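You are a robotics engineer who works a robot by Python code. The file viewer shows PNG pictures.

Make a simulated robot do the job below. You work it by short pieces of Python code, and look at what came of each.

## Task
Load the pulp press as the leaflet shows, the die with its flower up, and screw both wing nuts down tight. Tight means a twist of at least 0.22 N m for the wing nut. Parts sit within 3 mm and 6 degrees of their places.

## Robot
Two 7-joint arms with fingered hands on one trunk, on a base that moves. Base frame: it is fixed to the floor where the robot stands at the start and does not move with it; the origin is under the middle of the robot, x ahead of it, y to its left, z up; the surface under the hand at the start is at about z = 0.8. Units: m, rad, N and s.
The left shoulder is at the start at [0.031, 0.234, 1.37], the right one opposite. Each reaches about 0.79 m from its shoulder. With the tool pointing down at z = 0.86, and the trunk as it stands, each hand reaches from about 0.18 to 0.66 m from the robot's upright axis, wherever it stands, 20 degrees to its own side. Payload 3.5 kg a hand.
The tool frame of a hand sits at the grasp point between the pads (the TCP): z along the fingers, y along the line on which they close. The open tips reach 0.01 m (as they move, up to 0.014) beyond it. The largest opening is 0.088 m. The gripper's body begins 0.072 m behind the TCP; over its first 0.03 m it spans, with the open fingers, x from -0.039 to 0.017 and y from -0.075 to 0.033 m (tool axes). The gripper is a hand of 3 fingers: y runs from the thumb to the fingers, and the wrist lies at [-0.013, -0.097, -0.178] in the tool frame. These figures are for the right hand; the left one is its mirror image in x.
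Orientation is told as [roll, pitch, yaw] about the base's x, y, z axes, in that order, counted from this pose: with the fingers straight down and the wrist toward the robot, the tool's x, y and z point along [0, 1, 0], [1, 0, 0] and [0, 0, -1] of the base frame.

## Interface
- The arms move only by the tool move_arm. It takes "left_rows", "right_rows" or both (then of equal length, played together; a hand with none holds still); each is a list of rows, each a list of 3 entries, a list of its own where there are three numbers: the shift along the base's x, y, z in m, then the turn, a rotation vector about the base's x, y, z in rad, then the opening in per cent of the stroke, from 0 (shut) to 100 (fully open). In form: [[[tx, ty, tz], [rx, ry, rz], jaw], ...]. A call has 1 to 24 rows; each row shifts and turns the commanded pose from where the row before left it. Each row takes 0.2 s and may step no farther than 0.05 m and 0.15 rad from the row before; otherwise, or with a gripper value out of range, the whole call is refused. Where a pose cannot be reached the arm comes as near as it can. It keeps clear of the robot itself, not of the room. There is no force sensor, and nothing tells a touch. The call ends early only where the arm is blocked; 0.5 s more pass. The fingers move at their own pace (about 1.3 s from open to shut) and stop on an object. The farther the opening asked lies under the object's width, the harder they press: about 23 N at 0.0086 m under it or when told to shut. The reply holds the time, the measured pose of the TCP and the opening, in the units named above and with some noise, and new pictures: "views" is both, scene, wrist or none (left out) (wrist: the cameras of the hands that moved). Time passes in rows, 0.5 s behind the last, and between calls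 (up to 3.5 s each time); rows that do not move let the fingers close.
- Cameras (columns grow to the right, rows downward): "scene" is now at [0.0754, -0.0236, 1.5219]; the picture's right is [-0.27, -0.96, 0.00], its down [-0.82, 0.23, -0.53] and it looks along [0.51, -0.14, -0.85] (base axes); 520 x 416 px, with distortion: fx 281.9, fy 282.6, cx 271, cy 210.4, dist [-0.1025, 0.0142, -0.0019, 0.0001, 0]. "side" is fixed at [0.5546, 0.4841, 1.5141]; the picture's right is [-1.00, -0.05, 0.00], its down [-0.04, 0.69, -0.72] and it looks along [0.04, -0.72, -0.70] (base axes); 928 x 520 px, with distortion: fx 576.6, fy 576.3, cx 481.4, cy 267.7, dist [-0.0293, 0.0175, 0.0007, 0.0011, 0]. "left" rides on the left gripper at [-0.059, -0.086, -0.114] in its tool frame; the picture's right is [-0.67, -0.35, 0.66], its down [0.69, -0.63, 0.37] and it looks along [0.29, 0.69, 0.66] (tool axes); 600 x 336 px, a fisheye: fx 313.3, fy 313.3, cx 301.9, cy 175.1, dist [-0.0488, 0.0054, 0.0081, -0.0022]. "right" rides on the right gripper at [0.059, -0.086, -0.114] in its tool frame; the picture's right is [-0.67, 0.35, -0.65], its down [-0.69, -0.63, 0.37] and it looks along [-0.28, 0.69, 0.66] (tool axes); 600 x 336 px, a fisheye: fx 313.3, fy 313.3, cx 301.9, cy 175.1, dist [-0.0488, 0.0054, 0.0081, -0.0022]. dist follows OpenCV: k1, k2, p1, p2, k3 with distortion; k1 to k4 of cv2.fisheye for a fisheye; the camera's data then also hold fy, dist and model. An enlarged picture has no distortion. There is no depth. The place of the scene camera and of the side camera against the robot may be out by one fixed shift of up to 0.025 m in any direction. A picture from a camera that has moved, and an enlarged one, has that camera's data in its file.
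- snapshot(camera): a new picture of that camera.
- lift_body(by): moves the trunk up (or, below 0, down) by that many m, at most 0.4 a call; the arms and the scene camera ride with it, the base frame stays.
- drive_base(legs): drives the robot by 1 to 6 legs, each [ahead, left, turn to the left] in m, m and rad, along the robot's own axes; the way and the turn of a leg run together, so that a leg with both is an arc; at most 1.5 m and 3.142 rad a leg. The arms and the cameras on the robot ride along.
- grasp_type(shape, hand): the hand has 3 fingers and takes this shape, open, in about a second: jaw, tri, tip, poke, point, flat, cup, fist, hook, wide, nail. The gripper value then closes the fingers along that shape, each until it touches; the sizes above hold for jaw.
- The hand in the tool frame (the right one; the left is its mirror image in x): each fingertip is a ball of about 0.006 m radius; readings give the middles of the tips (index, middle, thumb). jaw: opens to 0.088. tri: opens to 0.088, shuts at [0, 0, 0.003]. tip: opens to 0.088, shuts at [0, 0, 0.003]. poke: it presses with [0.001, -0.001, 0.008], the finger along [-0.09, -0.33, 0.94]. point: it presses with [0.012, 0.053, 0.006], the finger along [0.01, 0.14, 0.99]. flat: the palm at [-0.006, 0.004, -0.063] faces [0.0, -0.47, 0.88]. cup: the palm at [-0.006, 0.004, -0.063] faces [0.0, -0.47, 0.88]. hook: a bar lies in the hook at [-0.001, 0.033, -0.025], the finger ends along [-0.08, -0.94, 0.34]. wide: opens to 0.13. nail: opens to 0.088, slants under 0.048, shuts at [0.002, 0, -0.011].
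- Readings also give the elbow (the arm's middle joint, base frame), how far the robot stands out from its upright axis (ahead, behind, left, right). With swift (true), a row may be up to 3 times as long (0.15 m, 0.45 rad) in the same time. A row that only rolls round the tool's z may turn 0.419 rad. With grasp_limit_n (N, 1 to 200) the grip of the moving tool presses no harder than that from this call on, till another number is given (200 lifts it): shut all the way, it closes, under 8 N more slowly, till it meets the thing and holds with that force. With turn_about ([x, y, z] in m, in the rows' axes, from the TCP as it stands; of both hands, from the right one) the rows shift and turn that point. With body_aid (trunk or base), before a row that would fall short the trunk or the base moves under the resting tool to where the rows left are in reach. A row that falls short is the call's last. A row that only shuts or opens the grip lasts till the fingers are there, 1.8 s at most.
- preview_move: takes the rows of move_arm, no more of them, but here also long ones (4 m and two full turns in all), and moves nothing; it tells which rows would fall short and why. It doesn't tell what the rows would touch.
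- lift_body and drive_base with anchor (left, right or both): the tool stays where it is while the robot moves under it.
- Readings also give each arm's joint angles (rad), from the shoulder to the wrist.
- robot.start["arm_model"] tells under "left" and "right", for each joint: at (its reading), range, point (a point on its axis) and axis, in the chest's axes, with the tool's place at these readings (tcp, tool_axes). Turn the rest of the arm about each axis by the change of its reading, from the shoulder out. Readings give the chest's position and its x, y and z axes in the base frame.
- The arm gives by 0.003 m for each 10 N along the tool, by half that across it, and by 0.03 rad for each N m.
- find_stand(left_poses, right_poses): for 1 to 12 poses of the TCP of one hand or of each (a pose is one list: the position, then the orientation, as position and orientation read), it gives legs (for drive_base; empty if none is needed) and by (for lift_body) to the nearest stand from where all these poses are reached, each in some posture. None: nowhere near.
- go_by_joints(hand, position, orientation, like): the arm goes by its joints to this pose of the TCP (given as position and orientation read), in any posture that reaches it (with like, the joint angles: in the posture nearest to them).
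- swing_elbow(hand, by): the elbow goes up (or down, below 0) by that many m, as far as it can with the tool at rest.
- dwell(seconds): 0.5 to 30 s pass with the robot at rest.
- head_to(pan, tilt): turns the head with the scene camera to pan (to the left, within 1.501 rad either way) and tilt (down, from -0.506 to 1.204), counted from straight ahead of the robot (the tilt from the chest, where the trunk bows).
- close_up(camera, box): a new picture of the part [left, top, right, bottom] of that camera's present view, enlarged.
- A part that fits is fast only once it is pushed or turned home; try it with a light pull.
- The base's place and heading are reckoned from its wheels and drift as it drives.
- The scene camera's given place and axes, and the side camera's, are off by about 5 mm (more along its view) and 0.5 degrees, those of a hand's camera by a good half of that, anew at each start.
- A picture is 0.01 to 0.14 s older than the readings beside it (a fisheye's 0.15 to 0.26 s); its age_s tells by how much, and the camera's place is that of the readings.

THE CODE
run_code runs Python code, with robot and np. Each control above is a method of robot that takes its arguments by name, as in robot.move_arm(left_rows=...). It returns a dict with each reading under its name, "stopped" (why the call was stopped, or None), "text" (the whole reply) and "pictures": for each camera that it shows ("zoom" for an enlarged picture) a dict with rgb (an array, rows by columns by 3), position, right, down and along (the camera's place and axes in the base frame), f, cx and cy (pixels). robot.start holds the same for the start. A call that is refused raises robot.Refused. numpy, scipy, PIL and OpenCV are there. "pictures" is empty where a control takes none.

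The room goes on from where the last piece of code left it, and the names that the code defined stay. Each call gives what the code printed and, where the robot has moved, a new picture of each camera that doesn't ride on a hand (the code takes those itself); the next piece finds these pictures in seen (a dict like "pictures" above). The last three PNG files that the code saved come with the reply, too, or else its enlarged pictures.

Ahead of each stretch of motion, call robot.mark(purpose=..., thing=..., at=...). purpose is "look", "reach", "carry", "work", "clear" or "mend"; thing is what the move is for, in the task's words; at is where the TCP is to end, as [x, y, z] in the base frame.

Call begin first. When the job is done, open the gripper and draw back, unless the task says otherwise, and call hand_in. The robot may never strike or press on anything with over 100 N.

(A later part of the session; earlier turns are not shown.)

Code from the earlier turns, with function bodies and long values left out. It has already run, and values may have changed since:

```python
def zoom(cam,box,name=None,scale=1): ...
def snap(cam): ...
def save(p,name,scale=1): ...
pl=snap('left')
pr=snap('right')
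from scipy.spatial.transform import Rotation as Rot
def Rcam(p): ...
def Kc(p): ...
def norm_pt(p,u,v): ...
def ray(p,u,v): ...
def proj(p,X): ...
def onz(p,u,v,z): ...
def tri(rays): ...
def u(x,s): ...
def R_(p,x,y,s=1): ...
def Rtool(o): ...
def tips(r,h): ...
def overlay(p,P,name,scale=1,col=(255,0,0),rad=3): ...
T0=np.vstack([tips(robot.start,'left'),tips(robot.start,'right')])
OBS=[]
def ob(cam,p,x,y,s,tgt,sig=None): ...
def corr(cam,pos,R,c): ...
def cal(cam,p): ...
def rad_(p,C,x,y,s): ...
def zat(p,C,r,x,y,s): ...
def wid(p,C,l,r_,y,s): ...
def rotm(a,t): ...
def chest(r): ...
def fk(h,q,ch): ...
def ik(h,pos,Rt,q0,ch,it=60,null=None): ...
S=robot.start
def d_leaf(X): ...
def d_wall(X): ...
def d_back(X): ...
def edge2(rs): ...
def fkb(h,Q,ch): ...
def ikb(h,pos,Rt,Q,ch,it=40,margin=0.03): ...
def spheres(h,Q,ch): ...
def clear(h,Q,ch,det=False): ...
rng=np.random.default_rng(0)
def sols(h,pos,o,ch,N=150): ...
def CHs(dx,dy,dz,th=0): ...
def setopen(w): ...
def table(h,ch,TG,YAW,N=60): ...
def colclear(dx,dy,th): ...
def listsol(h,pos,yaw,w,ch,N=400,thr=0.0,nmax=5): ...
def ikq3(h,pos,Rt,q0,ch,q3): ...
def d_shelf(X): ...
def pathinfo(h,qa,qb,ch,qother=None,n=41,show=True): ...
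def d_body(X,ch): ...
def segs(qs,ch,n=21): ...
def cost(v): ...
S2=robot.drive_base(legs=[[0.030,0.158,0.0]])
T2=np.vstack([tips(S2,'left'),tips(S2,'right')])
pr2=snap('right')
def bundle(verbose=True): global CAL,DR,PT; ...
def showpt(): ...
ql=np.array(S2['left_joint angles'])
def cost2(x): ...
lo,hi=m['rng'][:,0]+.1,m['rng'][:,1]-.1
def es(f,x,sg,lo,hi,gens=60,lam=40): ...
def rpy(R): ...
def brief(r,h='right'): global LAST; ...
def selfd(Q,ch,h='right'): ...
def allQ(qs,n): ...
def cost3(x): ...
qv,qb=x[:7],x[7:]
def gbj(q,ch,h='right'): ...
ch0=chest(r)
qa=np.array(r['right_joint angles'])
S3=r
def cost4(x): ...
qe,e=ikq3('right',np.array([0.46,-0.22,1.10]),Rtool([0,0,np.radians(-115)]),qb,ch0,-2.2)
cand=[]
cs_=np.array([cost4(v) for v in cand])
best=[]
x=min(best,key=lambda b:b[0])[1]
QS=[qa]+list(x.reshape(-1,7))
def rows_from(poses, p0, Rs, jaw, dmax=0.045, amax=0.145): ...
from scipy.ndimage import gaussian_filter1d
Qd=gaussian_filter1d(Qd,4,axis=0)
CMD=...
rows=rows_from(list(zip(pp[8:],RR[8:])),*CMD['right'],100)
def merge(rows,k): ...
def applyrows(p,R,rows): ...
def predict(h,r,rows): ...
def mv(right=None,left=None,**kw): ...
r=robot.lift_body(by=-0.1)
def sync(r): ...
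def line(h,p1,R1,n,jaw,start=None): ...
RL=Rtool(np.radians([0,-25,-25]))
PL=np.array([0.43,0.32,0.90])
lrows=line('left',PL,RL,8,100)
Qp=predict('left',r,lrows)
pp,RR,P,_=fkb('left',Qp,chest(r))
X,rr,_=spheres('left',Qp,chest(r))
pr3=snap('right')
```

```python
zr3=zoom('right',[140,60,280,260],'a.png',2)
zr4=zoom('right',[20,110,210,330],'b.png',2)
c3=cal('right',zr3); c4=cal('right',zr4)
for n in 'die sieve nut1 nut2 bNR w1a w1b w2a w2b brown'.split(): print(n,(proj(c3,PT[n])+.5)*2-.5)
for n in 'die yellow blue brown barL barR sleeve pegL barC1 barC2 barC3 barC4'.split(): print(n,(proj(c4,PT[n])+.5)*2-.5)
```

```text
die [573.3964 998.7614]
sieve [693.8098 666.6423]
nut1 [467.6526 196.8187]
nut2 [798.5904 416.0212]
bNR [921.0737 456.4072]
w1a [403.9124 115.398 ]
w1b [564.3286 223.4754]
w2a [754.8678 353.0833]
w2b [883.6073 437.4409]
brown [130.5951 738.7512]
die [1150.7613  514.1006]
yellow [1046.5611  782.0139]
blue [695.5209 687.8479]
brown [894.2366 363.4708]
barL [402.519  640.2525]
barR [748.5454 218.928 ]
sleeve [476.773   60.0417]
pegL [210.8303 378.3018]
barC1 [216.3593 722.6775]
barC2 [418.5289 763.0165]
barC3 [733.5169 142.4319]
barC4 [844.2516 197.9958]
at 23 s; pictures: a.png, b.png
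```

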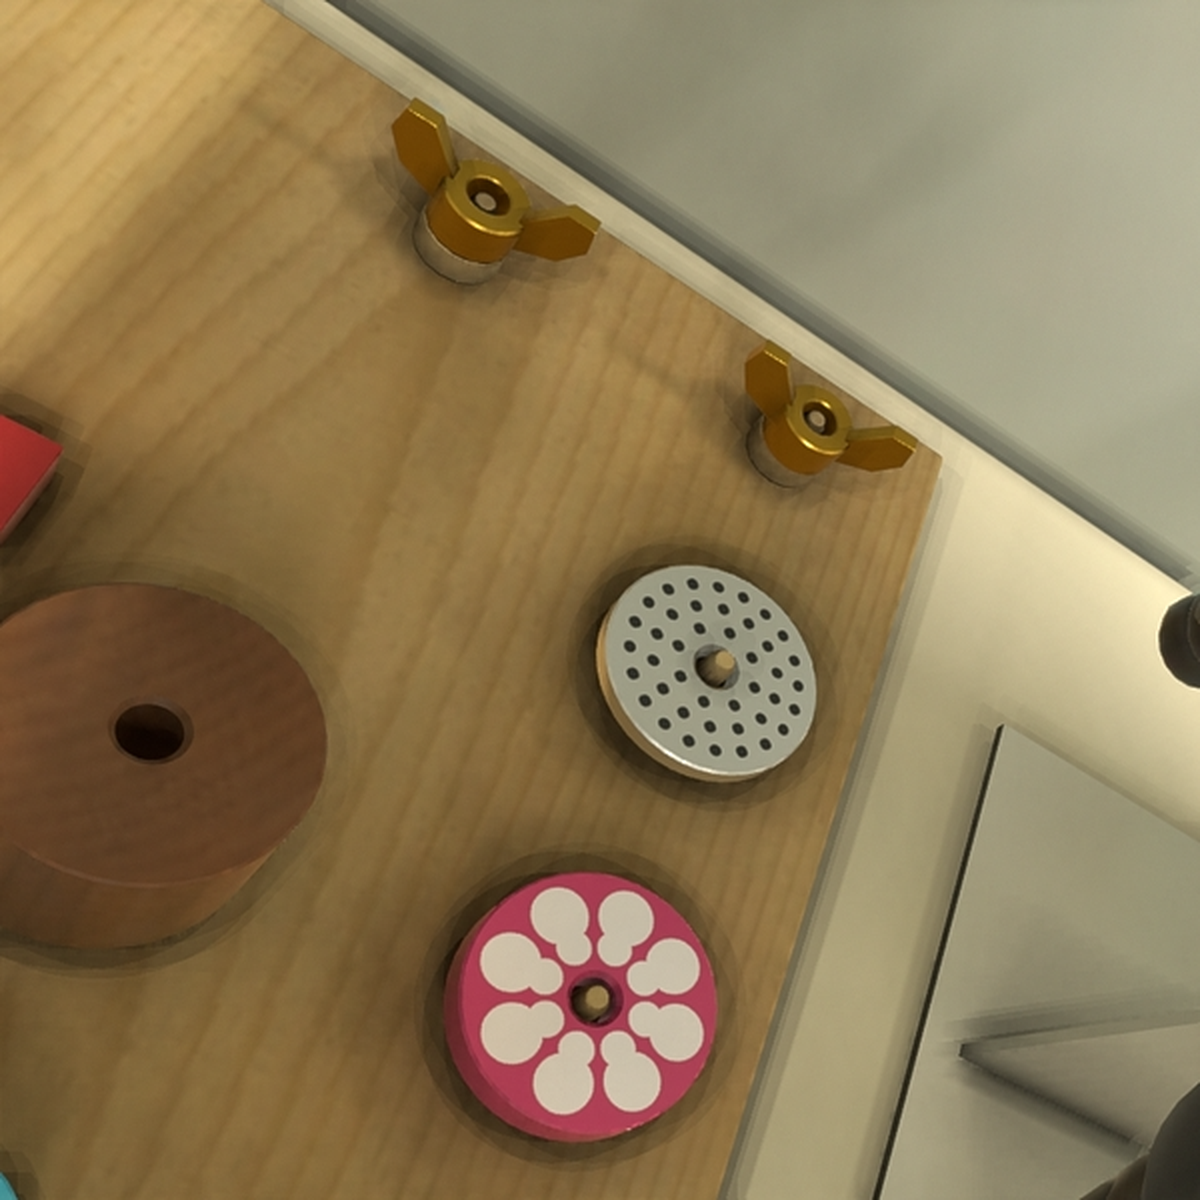

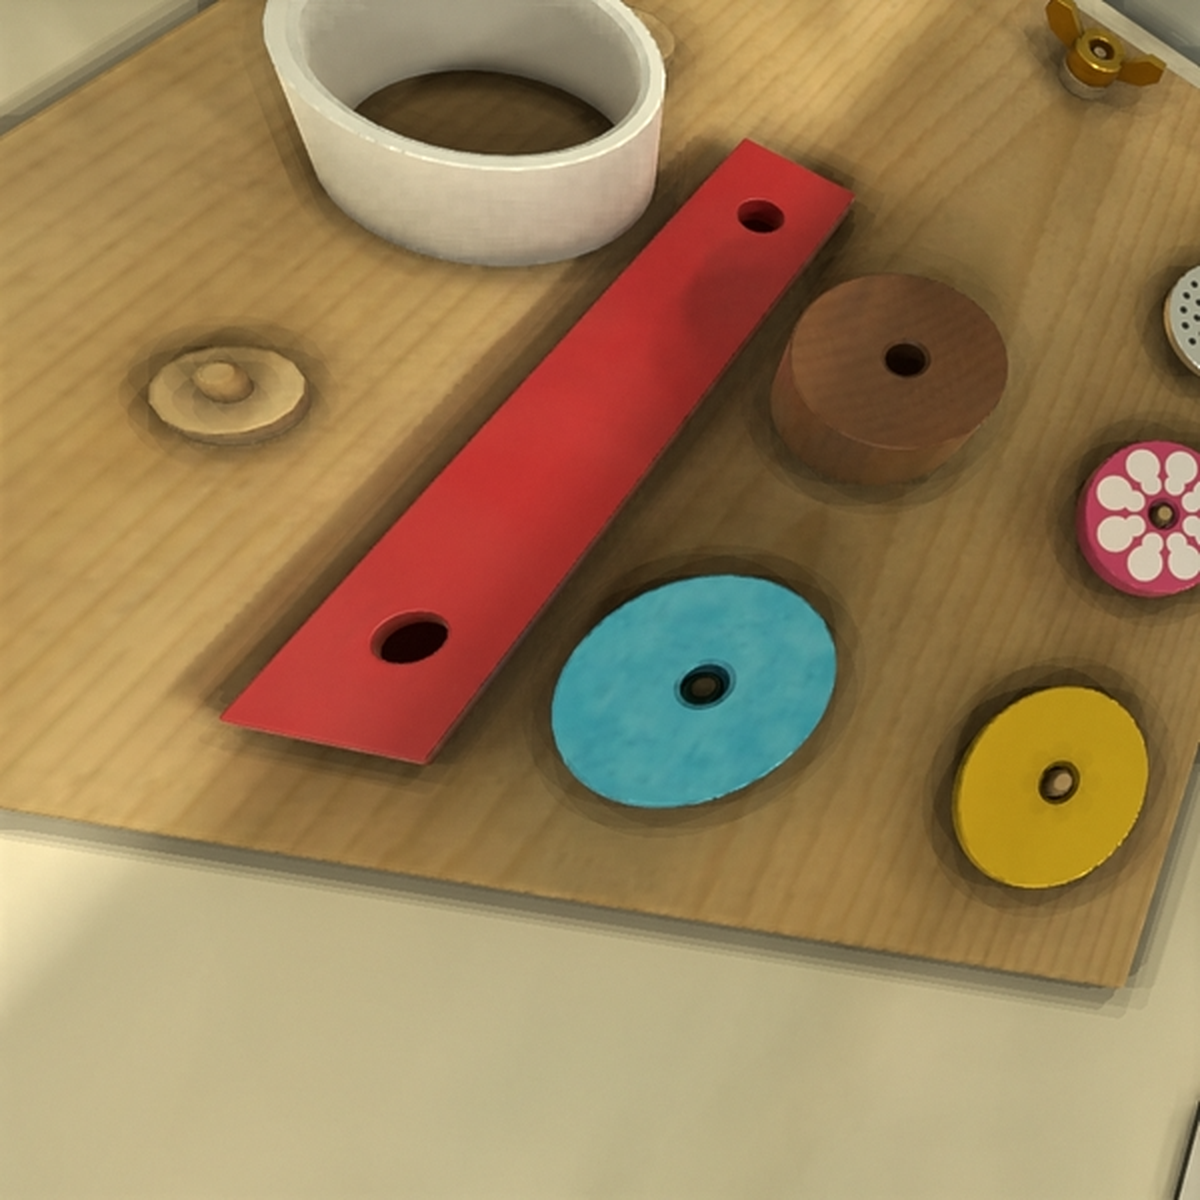

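```python
for n,(x,y) in dict(die=(596,998),sieve=(717,666),nut1=(487,196),nut2=(819,416),bNR=(941,456),w1a=(424,109),w1b=(585,219),w2a=(775,351),w2b=(903,436),brown=(151,731)).items(): ob('right',zr3,x,y,2,n)
for n,(x,y) in dict(yellow=(1059,782),blue=(705,686),barL=(410,637),barR=(761,215),pegL=(217,376),barC1=(220,718),barC2=(428,762),barC3=(747,139),barC4=(854,195),bNL=(1123,988)).items(): ob('right',zr4,x,y,2,n)
bundle(); showpt()
c3=cal('right',zr3)
for n,(x,y) in dict(die=(596,998),sieve=(717,666),nut1=(487,196),nut2=(819,416)).items(): print(n,onz(c3,u(x,2),u(y,2),PT[n][2]))
```

```text
cost 114.47254947540654 165 drift [0.0011 0.0023 0.0043]
{'side': array([-0.0083,  0.0085, -0.0083,  0.0086,  0.0053, -0.0031]), 'scene': array([ 0.0013,  0.02  , -0.0072, -0.0003,  0.0125,  0.0022]), 'left': array([-0.0011,  0.0019,  0.003 ,  0.0039, -0.001 , -0.0022]), 'right': array([-0.001 ,  0.0006, -0.0003, -0.0017,  0.0083, -0.0032])}
  big 49 scene w1b 2.6
  big 98 right barC2 2.6
  big 100 right barC4 3.1
  big 106 right w1b 3.6
  big 110 side [ 0.3703 -0.3342  1.1315] 3.0
  big 117 right [ 0.2716 -0.3388  1.1331] 5.3
  big 137 right barC2 2.5
die [ 0.4479 -0.2499  0.831 ]
blue [ 0.5387 -0.1901  0.8361]
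yellow [ 0.4608 -0.1766  0.8287]
sieve [ 0.435  -0.3235  0.8279]
sleeve [ 0.6151 -0.3019  0.8594]
brown [ 0.5263 -0.2648  0.8539]
barL [ 0.585  -0.1948  0.8258]
barR [ 0.566  -0.3045  0.8259]
nut1 [ 0.5013 -0.4052  0.834 ]
nut2 [ 0.4236 -0.391   0.8342]
pin [0.5298 0.0977 0.8684]
postL [0.5392 0.1528 0.919 ]
postR [0.521  0.0436 0.9191]
shL [0.5392 0.1527 0.8872]
leafTL [0.3918 0.0696 1.0659]
spot [0.673  0.1775 0.8048]
die [ 0.4475 -0.2501  0.831 ]
sieve [ 0.4345 -0.3238  0.8279]
nut1 [ 0.5013 -0.4047  0.834 ]
nut2 [ 0.4232 -0.3909  0.8342]
at 23 s; pictures: none, as the robot has not moved
```

```python
def Ry(deg): return Rtool([0,0,np.radians(deg)])
robot.mark(purpose='reach',thing='die',at=[0.448,-0.250,0.823])
rrows=line('right',[0.448,-0.250,0.868],Ry(-125),8,68)
Qp=predict('right',LAST,rrows); setopen(0.06); print(clear('right',Qp,chest(LAST),True).min(0))
r=mv(rrows,line('left',PL,RL,8,100)); print(r['right_fingertips'])
def zat3(cam,X,half,name=None,scale=1,marks=None):
    # enlarged picture round the point X, half = half width in m
    p=cal(cam,snap(cam)); c=proj(p,X); d=np.linalg.norm(np.array(X)-p['position']); w=half/d*p['f']; H,W=p['rgb'].shape[:2]
    hh=w*(H/W if cam in('side','scene') else 1)
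    cx=np.clip(c[0],w,W-w); cy=np.clip(c[1],hh,H-hh)
    z=zoom(cam,[float(cx-w),float(cy-hh),float(cx+w),float(cy+hh)])
    if name:
        if marks is None: save(z,name,scale)
        else: overlay(cal(cam,z),marks,name,scale)
    return z
T=tips(r,'right'); M=np.vstack([T,PT['die']])
za=zat3('side',PT['die']+[0,0,0.02],0.09,'a.png',1.5,M); zb=zat3('right',PT['die']+[0,0,0.02],0.055,'b.png',2,M)
print((proj(cal('side',za),M)+.5)*1.5-.5); print((proj(cal('right',zb),M)+.5)*2-.5)
save(snap('left'),'c.png',2)
```

```text
[0.0706 0.1372 0.1823]
t 25.8 right [0.4492, -0.2488, 0.8651] rpy [  -0.1    0.1 -124.8] w 0.0573 q [ 1.4   1.13 -2.12  1.46 -2.02  1.54 -0.73] elb [0.3176, -0.2317, 1.2622] clear [ 69. 143. 182.] chest z 1.2478 | stopped: None
t 25.8 left [0.4294, 0.3207, 0.8999] rpy [  0.1 -24.8 -25. ] w 0.0876 q [ 1.26  0.92 -2.    2.15 -0.08 -1.24  2.39] elb [0.2871, 0.6251, 1.206] clear [222. 708. 370.] chest z 1.2478 | stopped: None
left joints allow a turn about the tool's z of [1.047, -1.92]
right joints allow a turn about the tool's z of [5.585, -1.222]
[[0.0046, 0.0353, 0.0031], [-0.0088, 0.0364, 0.0026], [0.0, -0.0368, 0.0013]]
[[807.8338 176.1025]
 [901.0253 209.9435]
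 [536.4868 472.1909]
 [679.4184 503.9172]]
[[787.2069 286.2198]
 [868.3469 355.3968]
 [539.2427 878.49  ]
 [536.7424 599.076 ]]
at 26 s; pictures: scene, side, a.png, b.png, c.png
```

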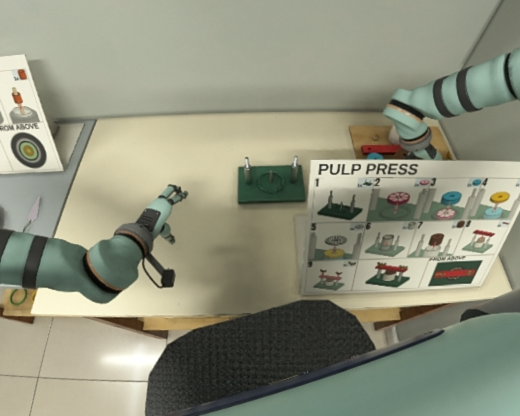

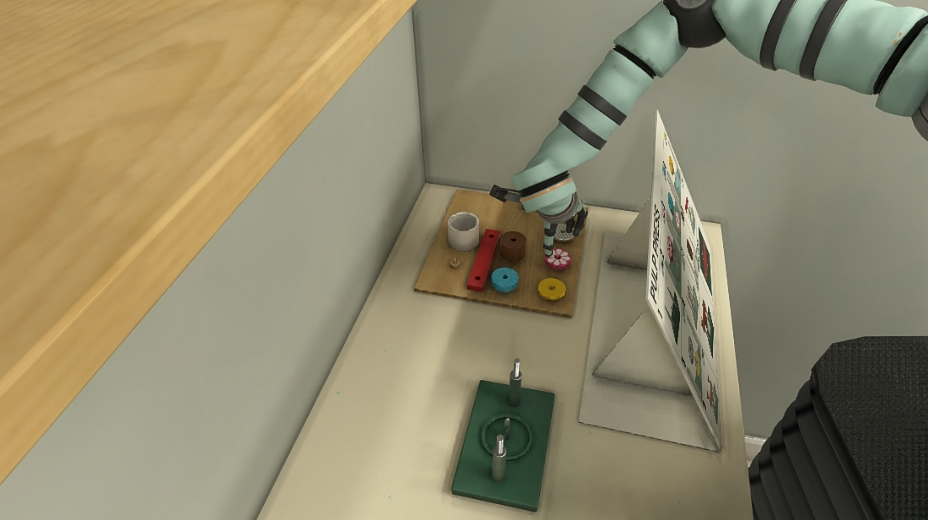

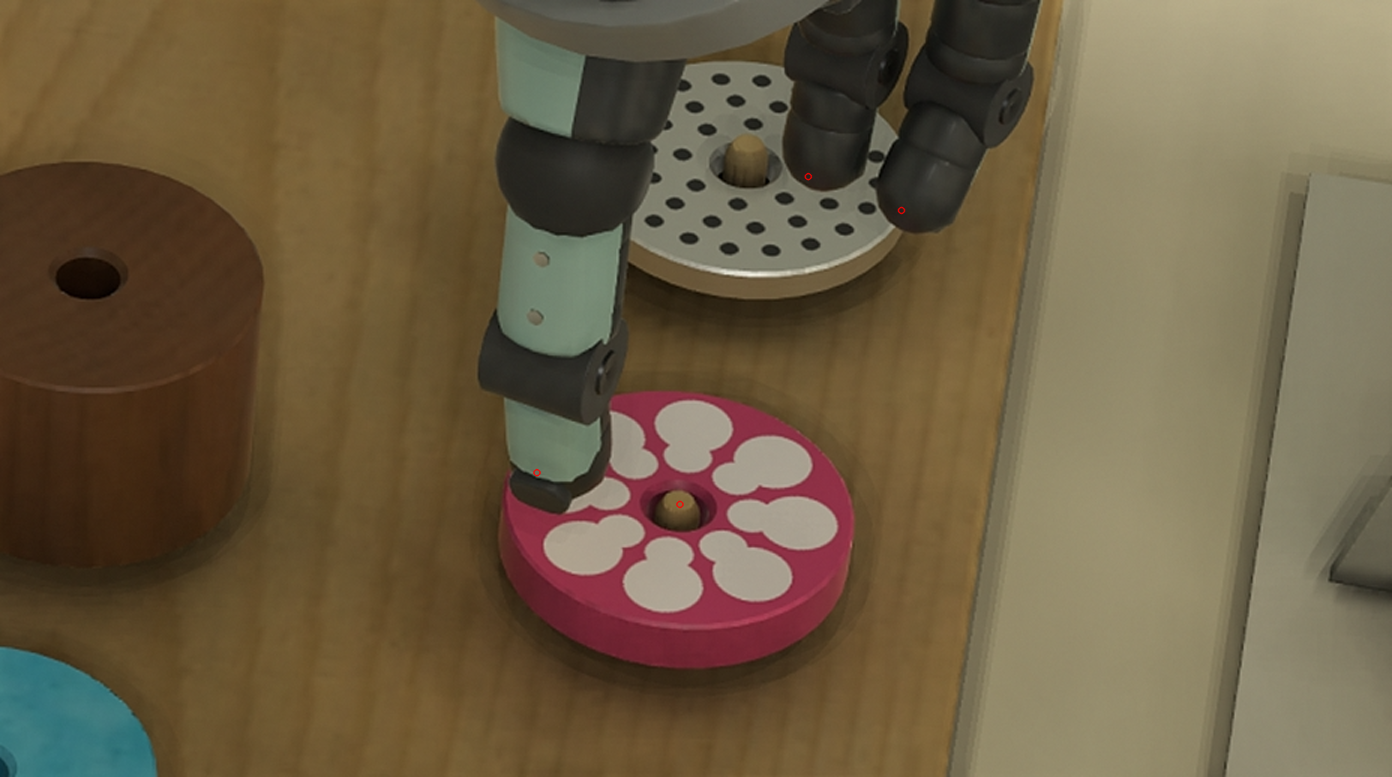

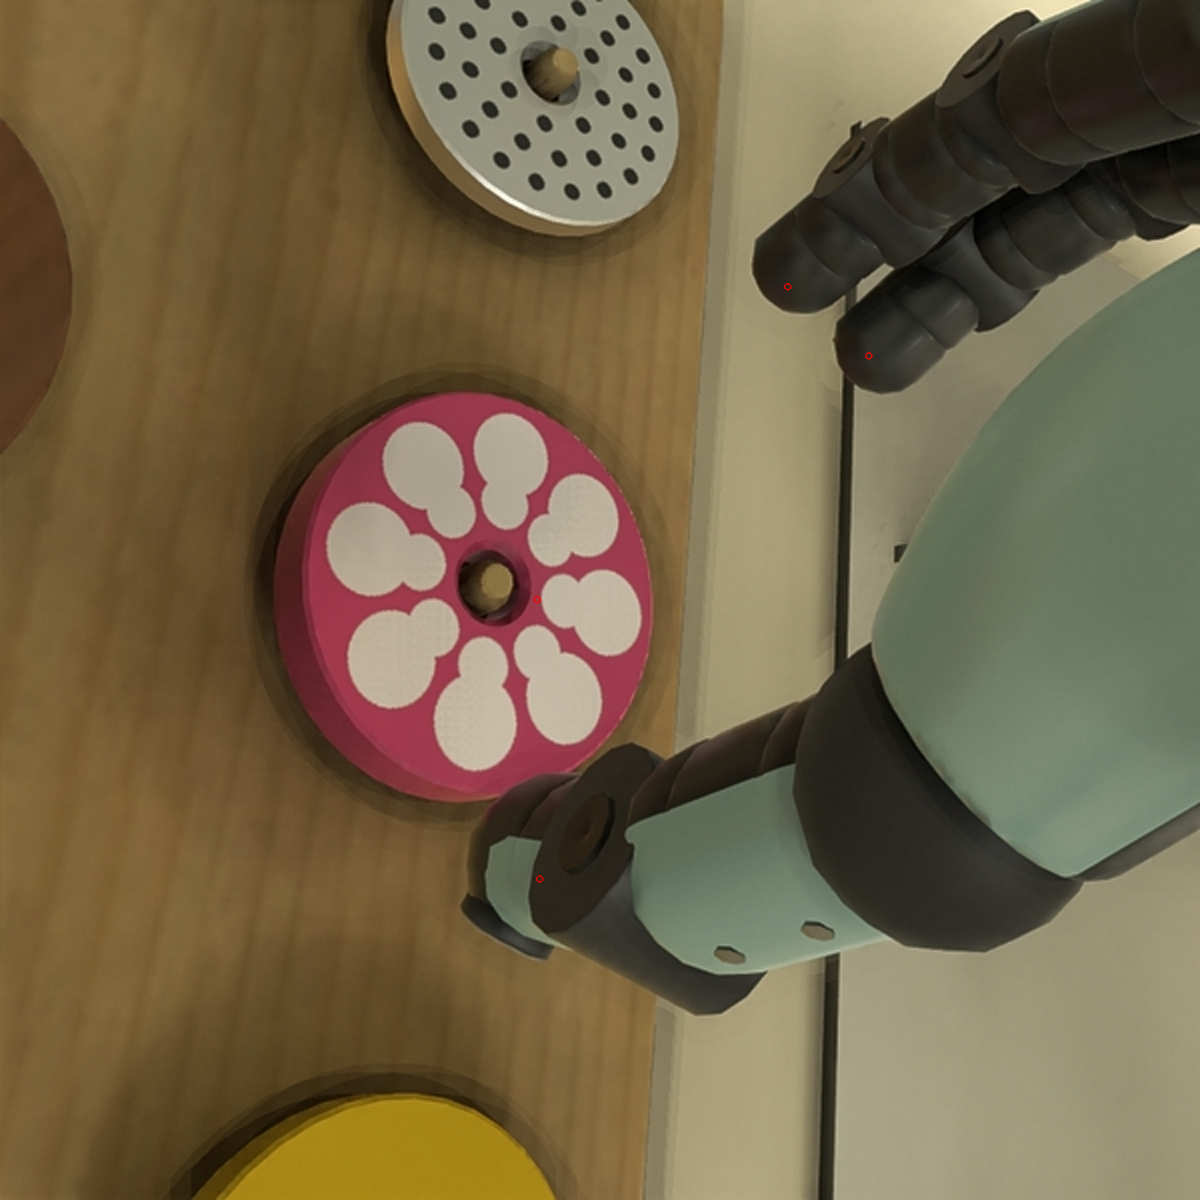

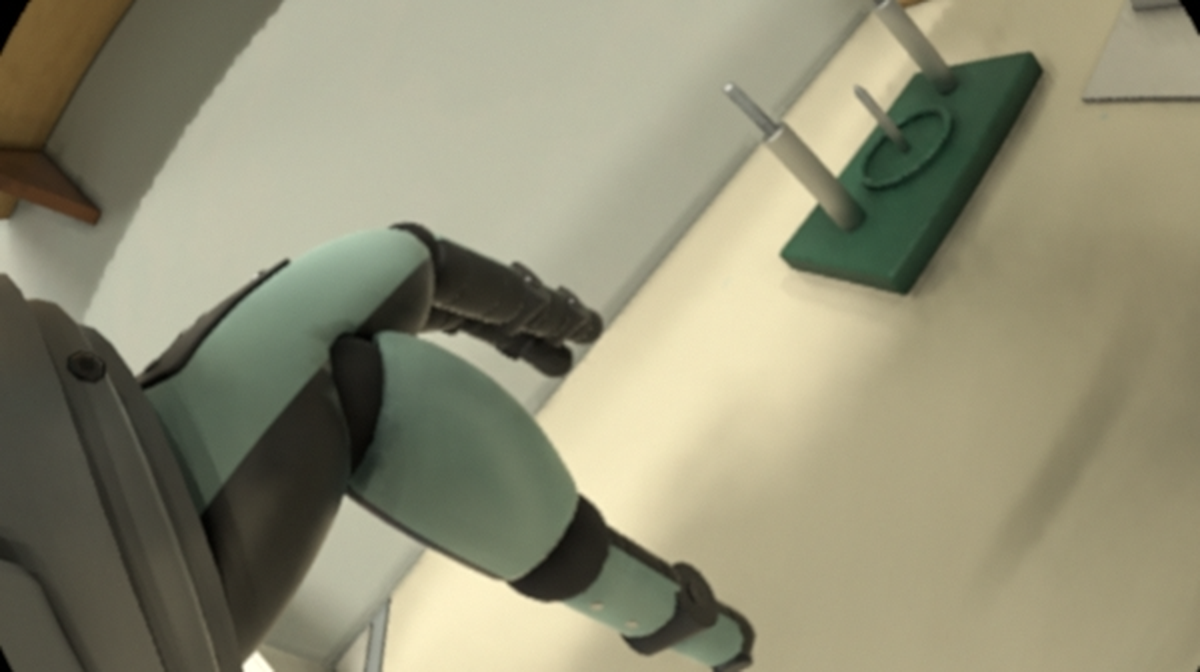

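```python
old=zb
def pose_from_cam(p,h='right'):
    ref=S['pictures'][h]; Rc0=Rcam(ref); Rt0=Rtool(S[h+'_orientation']); Rrel=Rt0.T@Rc0; trel=Rt0.T@(np.array(ref['position'])-np.array(S[h+'_position']))
    Rt=Rcam(p)@Rrel.T; return np.array(p['position'])-Rt@trel,Rt
za=zat3('side',PT['die']+[0,0,0.02],0.09,'a.png',1.5,M); zb=zat3('right',PT['die']+[0,0,0.02],0.055,'b.png',2,M)
for z in (old,zb):
    p,R=pose_from_cam(z); print(z['position'],z['along'],z['age_s'],p,np.degrees(rpy(R)))
print((proj(cal('side',za),M)+.5)*1.5-.5); print((proj(cal('right',zb),M)+.5)*2-.5)
zl3=zat3('left',PT['pin']+[0,0,0.01],0.07,'c.png',2.5,np.array([PT[n] for n in ('pin','postL','postR','shL','shR','ring')]))
rr=robot.snapshot(camera='right'); print(rr.keys(), rr['text'])
```

```text
[ 0.5461 -0.2137  0.981 ] [-0.6307 -0.4069 -0.6608] 0.207 [ 0.4474 -0.2526  0.8668] [  -0.1369   -0.1786 -124.8407]
[ 0.5461 -0.2137  0.981 ] [-0.6307 -0.4069 -0.6608] 0.207 [ 0.4474 -0.2526  0.8668] [  -0.1369   -0.1786 -124.8407]
[[807.8338 176.1025]
 [901.0253 209.9435]
 [536.4868 472.1909]
 [679.4184 503.9172]]
[[787.2069 286.2198]
 [868.3469 355.3968]
 [539.2427 878.49  ]
 [536.7424 599.076 ]]
dict_keys(['stopped', 'text', 'taken', 'pictures']) taken
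at 26 s; pictures: a.png, b.png, c.png
```

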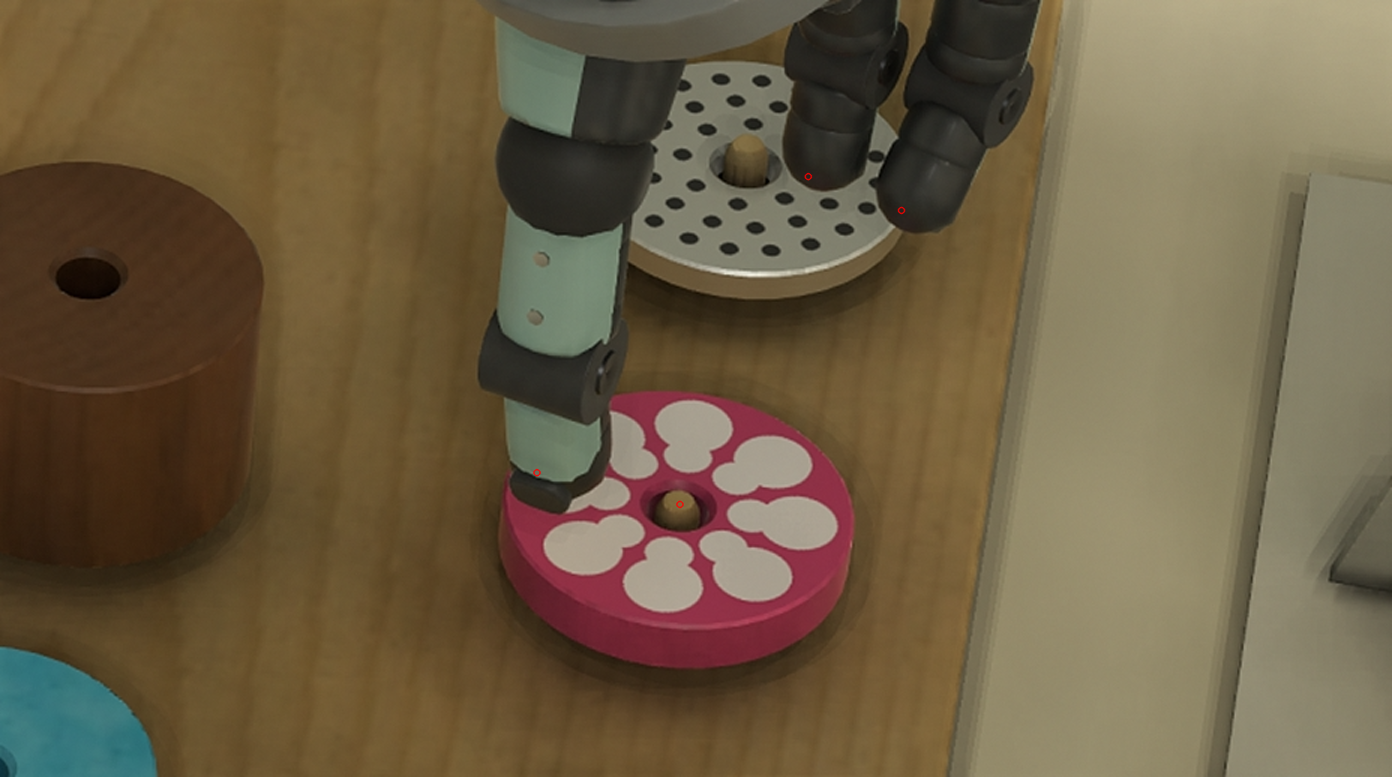

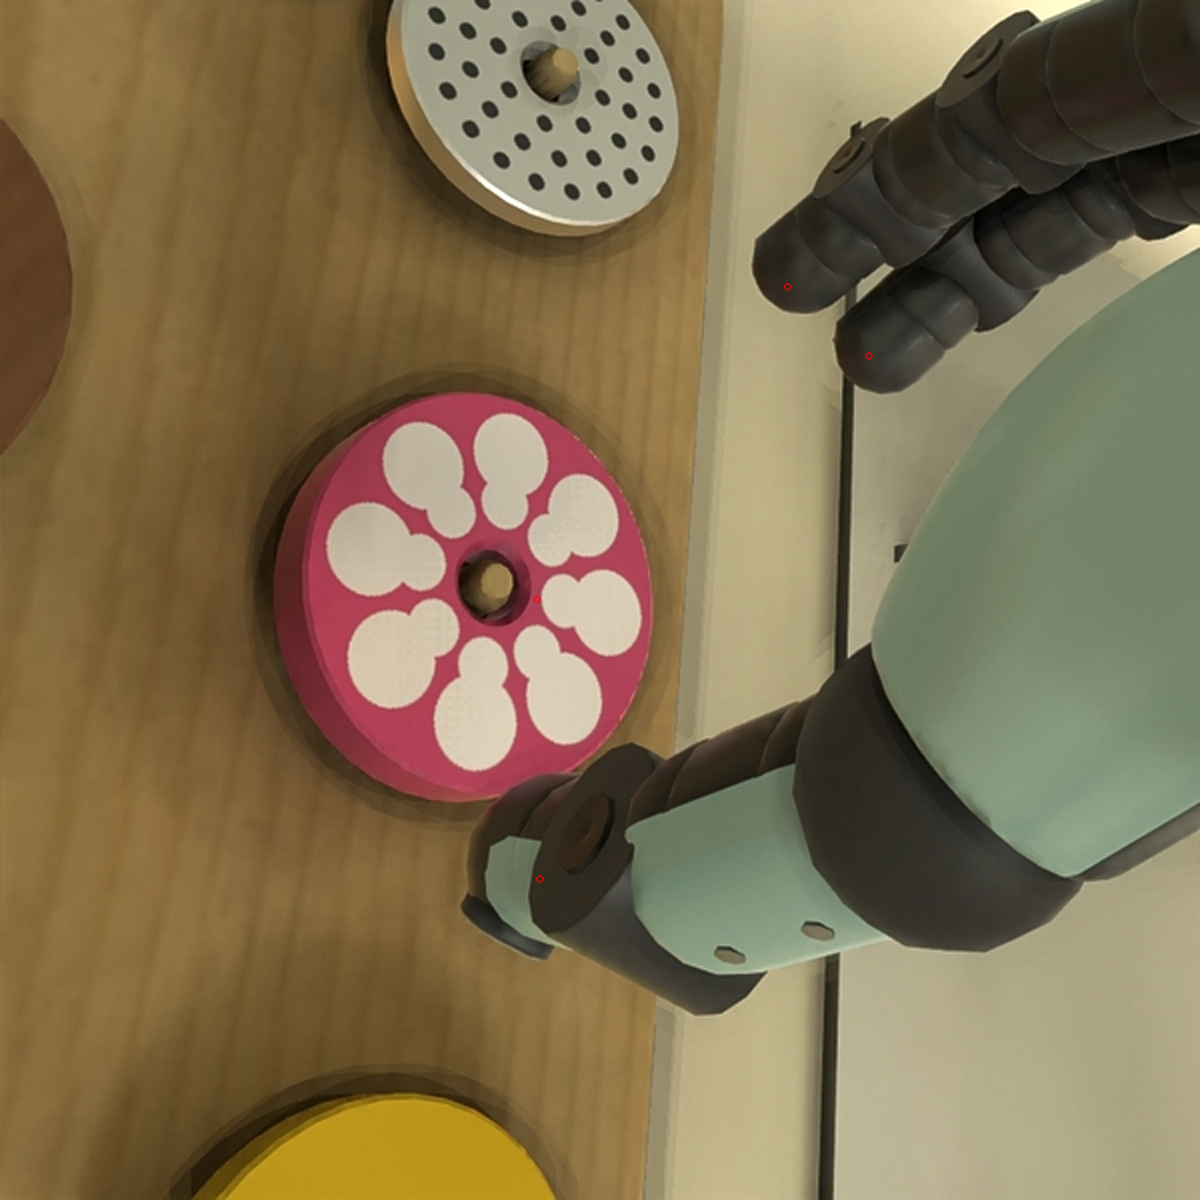

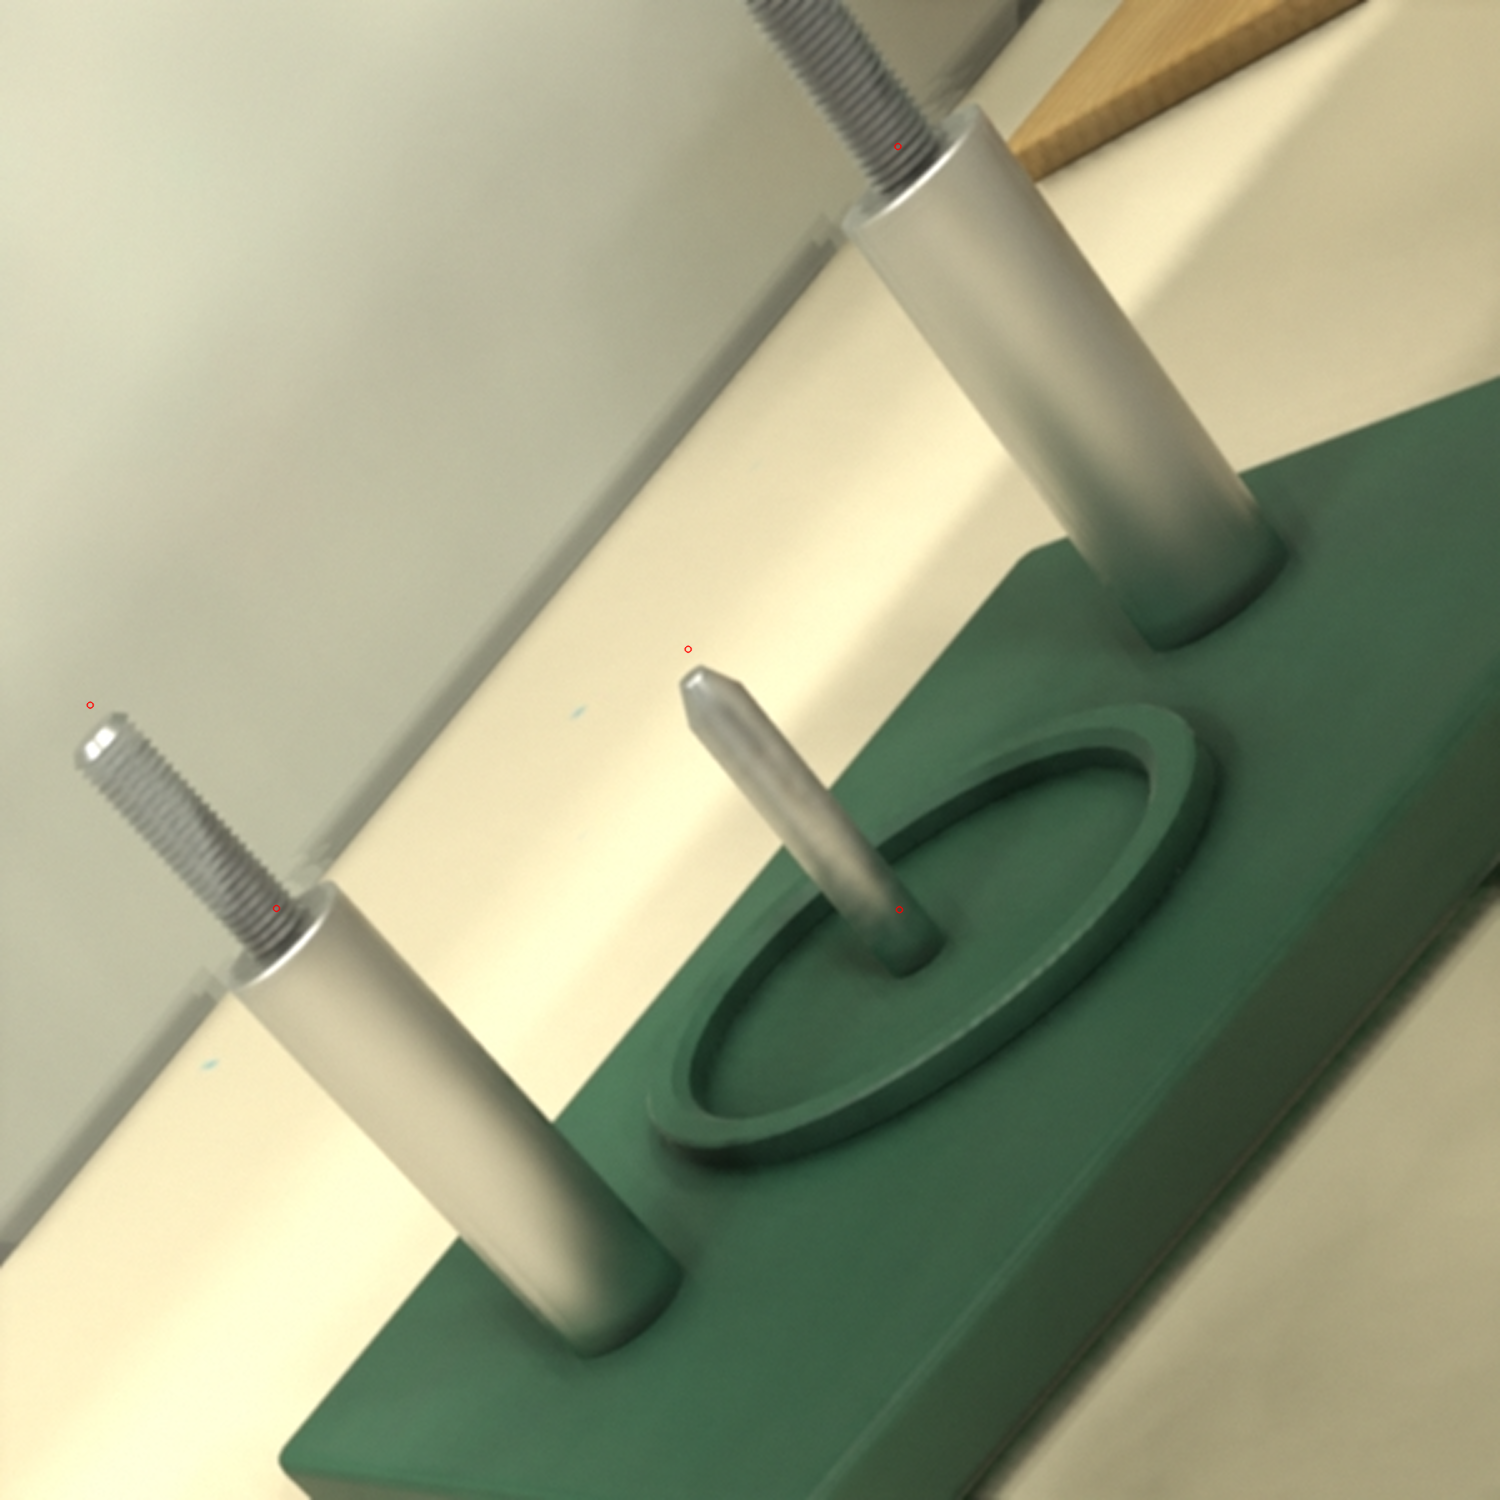

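```python
for nm,p,h,pos,o in [('S2',pr2,'right',S2['right_position'],S2['right_orientation']),('lift',pr3,'right',[0.4591,-0.2107,0.9823],np.radians([0.8,0.2,-116.5])),('now',zb,'right',LAST['right_position'],LAST['right_orientation']),('nowL',zl3,'left',LAST['left_position'],LAST['left_orientation'])]:
    a,R=pose_from_cam(p,h); print(nm,a,a-pos,Rot.from_matrix(R@Rtool(o).T).as_rotvec())
for h in ('right','left'):
    ref=S['pictures'][h]; Rt0=Rtool(S[h+'_orientation']); print(h,Rt0.T@(np.array(ref['position'])-np.array(S[h+'_position']))); print((Rt0.T@Rcam(ref)).T)
print(CMD['right'][0],CMD['left'][0]); print(LAST['text'])
print(fk('right',LAST['right_joint angles'],chest(LAST))[0])
print(seen['scene']['position'],seen['scene']['along'])
```

```text
S2 [ 0.3699 -0.1184  1.1335] [ 0.0022  0.0009 -0.0004] [ 0.0004 -0.0022  0.0002]
lift [ 0.4571 -0.2127  0.9819] [-0.002  -0.002  -0.0004] [-0.0021  0.0043  0.0005]
now [ 0.4474 -0.2526  0.8668] [-0.0018 -0.0038  0.0017] [-0.0026  0.0035  0.0001]
nowL [0.429  0.321  0.9013] [-0.0004  0.0003  0.0014] [ 0.0036 -0.0016 -0.0007]
right [ 0.0585 -0.088  -0.1146]
[[-0.6711  0.3511 -0.6529]
 [-0.6849 -0.6306  0.365 ]
 [-0.2836  0.6922  0.6637]]
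left [-0.059  -0.0854 -0.114 ]
[[-0.6714 -0.3486  0.654 ]
 [ 0.6845 -0.6299  0.367 ]
 [ 0.284   0.694   0.6616]]
[ 0.448 -0.25   0.868] [0.43 0.32 0.9 ]
clock: 25.8
left_position: [0.4294, 0.3207, 0.8999]
left_orientation: [0.001, -0.433, -0.436]
left_grip_width: 0.0876
left_shape: jaw
left_fingertips: [[-0.0049, 0.049, 0.0029], [0.0092, 0.0504, 0.0023], [-0.0005, -0.0495, 0.0008]]
left_joint angles: [1.258, 0.915, -2.004, 2.154, -0.084, -1.237, 2.389]
left_elbow: [0.2871, 0.6251, 1.206]
right_position: [0.4492, -0.2488, 0.8651]
right_orientation: [-0.001, 0.001, -2.179]
right_grip_width: 0.0573
right_shape: jaw
right_fingertips: [[0.0046, 0.0353, 0.0031], [-0.0088, 0.0364, 0.0026], [0.0, -0.0368, 0.0013]]
right_joint angles: [1.405, 1.126, -2.124, 1.457, -2.023, 1.536, -0.733]
right_elbow: [0.3176, -0.2317, 1.2622]
left joints allow a turn about the tool's z of: [1.047, -1.92]
right joints allow a turn about the tool's z of: [5.585, -1.222]
trunk travel left (down, up): [-0.323, 0.132]
robot x, y, heading: [0.0268, 0.2004, 0.058]
stands out: [0.523, 0.249, 0.483, 0.521]
chest position: [0.015, 0.196, 1.2478]
chest axes: [[0.997, 0.0594, -0.0499], [-0.0594, 0.9982, 0.0006], [0.0499, 0.0024, 0.9988]]
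head pan, tilt: [-0.271, 1.007]
[ 0.4469 -0.2501  0.8678]
[0.1265 0.1807 1.4159] [ 0.4797 -0.1139 -0.87  ]
at 26 s; pictures: none, as the robot has not moved
```

```python
def _orth(M): U,_,Vt=np.linalg.svd(np.array(M).T); return U@Vt
CREL={'right':(np.array([0.059,-0.086,-0.114]),_orth([[-0.6712,0.350,-0.6535],[-0.6847,-0.630,0.366],[-0.2838,0.693,0.6627]])),
      'left':(np.array([-0.059,-0.086,-0.114]),_orth([[-0.6712,-0.350,0.6535],[0.6847,-0.630,0.366],[0.2838,0.693,0.6627]]))}
def pose_from_cam(p,h='right'):
    Rt=Rcam(p)@CREL[h][1].T; return np.array(p['position'])-Rt@CREL[h][0],Rt
def tipsp(p,r,h='right'):
    a,R=pose_from_cam(p,h); return a+np.array(r[h+'_fingertips'])@R.T
print(pose_from_cam(zb)[0],np.degrees(rpy(pose_from_cam(zb)[1])),pose_from_cam(zl3,'left')[0],np.degrees(rpy(pose_from_cam(zl3,'left')[1])))
T0n=np.vstack([tipsp(pl,S,'left'),tipsp(pr,S)]); T2n=np.vstack([T2[:3],tipsp(pr2,S2)])
for i,o in enumerate(OBS):
    if not isinstance(o[4],str):
        for A,B in ((T0,T0n),(T2,T2n)):
            for k in range(6):
                if np.allclose(o[4],A[k]): OBS[i]=o[:4]+(B[k],o[5]*(3 if (A is T2 and k<3) else 1))
# drop the doubtful points
OBS=[o[:5]+(o[5]*(5 if (isinstance(o[4],str) and o[4] in('w1b','barC4','barC2')) or (i in (117,120)) else 1),) for i,o in enumerate(OBS)]
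T=tipsp(zb,LAST)
ob('side',za,825,148,1.5,T[0],0.0005); ob('side',za,918,192,1.5,T[1],0.0005); ob('side',za,559,449,1.5,T[2],0.001)
ob('right',zb,800,264,2,T[0],0.002); ob('right',zb,884,343,2,T[1],0.002)
ob('right',zb,494,583,2,'die'); ob('right',zb,551,73,2,'sieve')
for n,(x,y) in dict(pin=(691,675),postL=(98,734),shL=(283,936),shR=(910,162),spot=(209,1064)).items(): ob('left',zl3,x,y,2.5,n)
bundle(); showpt()
print('die from two views',tri([R_(cal('side',za),678,505,1.5),R_(cal('right',zb),494,583,2)]))
for k,(a,b) in enumerate([((825,148),(800,264)),((918,192),(884,343))]): print(tri([R_(cal('side',za),*a,1.5),R_(cal('right',zb),*b,2)]),T[k])
```

```text
[ 0.4482 -0.2506  0.8673] [  -0.137    -0.0925 -124.8295] [0.4296 0.3208 0.9018] [  0.2929 -24.8937 -25.1014]
cost 728.4761059137721 177 drift [0.0009 0.0011 0.0039]
{'side': array([-0.0071,  0.0123, -0.0058,  0.0081,  0.0058, -0.005 ]), 'scene': array([-0.0013,  0.0195, -0.0049, -0.0003,  0.0089,  0.0014]), 'left': array([-0.0022,  0.0009,  0.001 , -0.0002, -0.0037, -0.0011]), 'right': array([-0.0001,  0.0009, -0.0011, -0.0005,  0.0054, -0.0031])}
  big 5 side die 3.7
  big 145 right die 8.4
  big 146 right sieve 8.0
  big 166 side [ 0.4202 -0.2754  0.8648] 2.8
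  big 169 right [ 0.4202 -0.2754  0.8648] 2.6
  big 170 right die 8.2
  big 171 right sieve 6.1
  big 176 left spot 200.6
die [ 0.4486 -0.2522  0.8263]
blue [ 0.5391 -0.1899  0.8346]
yellow [ 0.4607 -0.1764  0.8275]
sieve [ 0.4352 -0.328   0.8223]
sleeve [ 0.6163 -0.3025  0.8576]
brown [ 0.5268 -0.2652  0.8524]
barL [ 0.5858 -0.1946  0.8241]
barR [ 0.5668 -0.3051  0.8241]
nut1 [ 0.5018 -0.4064  0.8324]
nut2 [ 0.4236 -0.3923  0.8326]
pin [0.5302 0.0995 0.8671]
postL [0.5397 0.1547 0.9176]
postR [0.5215 0.0447 0.9178]
shL [0.5397 0.1547 0.8858]
leafTL [0.3914 0.0702 1.0654]
spot [0.674  0.1797 0.803 ]
die from two views (array([ 0.4486, -0.2532,  0.8255]), array([0.0012, 0.0012]))
(array([ 0.431 , -0.2831,  0.8634]), array([0.0003, 0.0003])) [ 0.4318 -0.2822  0.8642]
(array([ 0.4193, -0.2748,  0.8639]), array([0.0001, 0.0001])) [ 0.4202 -0.2754  0.8648]
at 26 s; pictures: none, as the robot has not moved
```

```python
OBS.pop(176)
r=robot.dwell(seconds=0.5); brief(r)
za2=zat3('side',PT['die']+[0,0,0.02],0.09,'a.png',1.5,M); zb2=zat3('right',PT['die']+[0,0,0.02],0.055,'b.png',2,M)
print(pose_from_cam(zb2)[0],np.degrees(rpy(pose_from_cam(zb2)[1])), pose_from_cam(snap('left'),'left')[0])
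for z in (za,za2,zb,zb2): print(z['f'],z['cx'],z['cy'],z['age_s'])
```

```text
t 26.3 right [0.4503, -0.249, 0.8664] rpy [  -0.1    0.1 -124.8] w 0.0573 q [ 1.41  1.13 -2.12  1.46 -2.02  1.54 -0.73] elb [0.3142, -0.2317, 1.2632] clear [ 69. 143. 184.] chest z 1.2479 | stopped: None
[ 0.4459 -0.2494  0.868 ] [  -0.2452   -0.1227 -124.926 ] [0.4296 0.3208 0.9017]
5100.7 -223.8 431.7 0.081
5145.5 -224.9 427.2 0.057
766.1 393.8 121.3 0.207
779.0 432.1 115.7 0.217
at 26 s; pictures: scene, side, a.png, b.png
```

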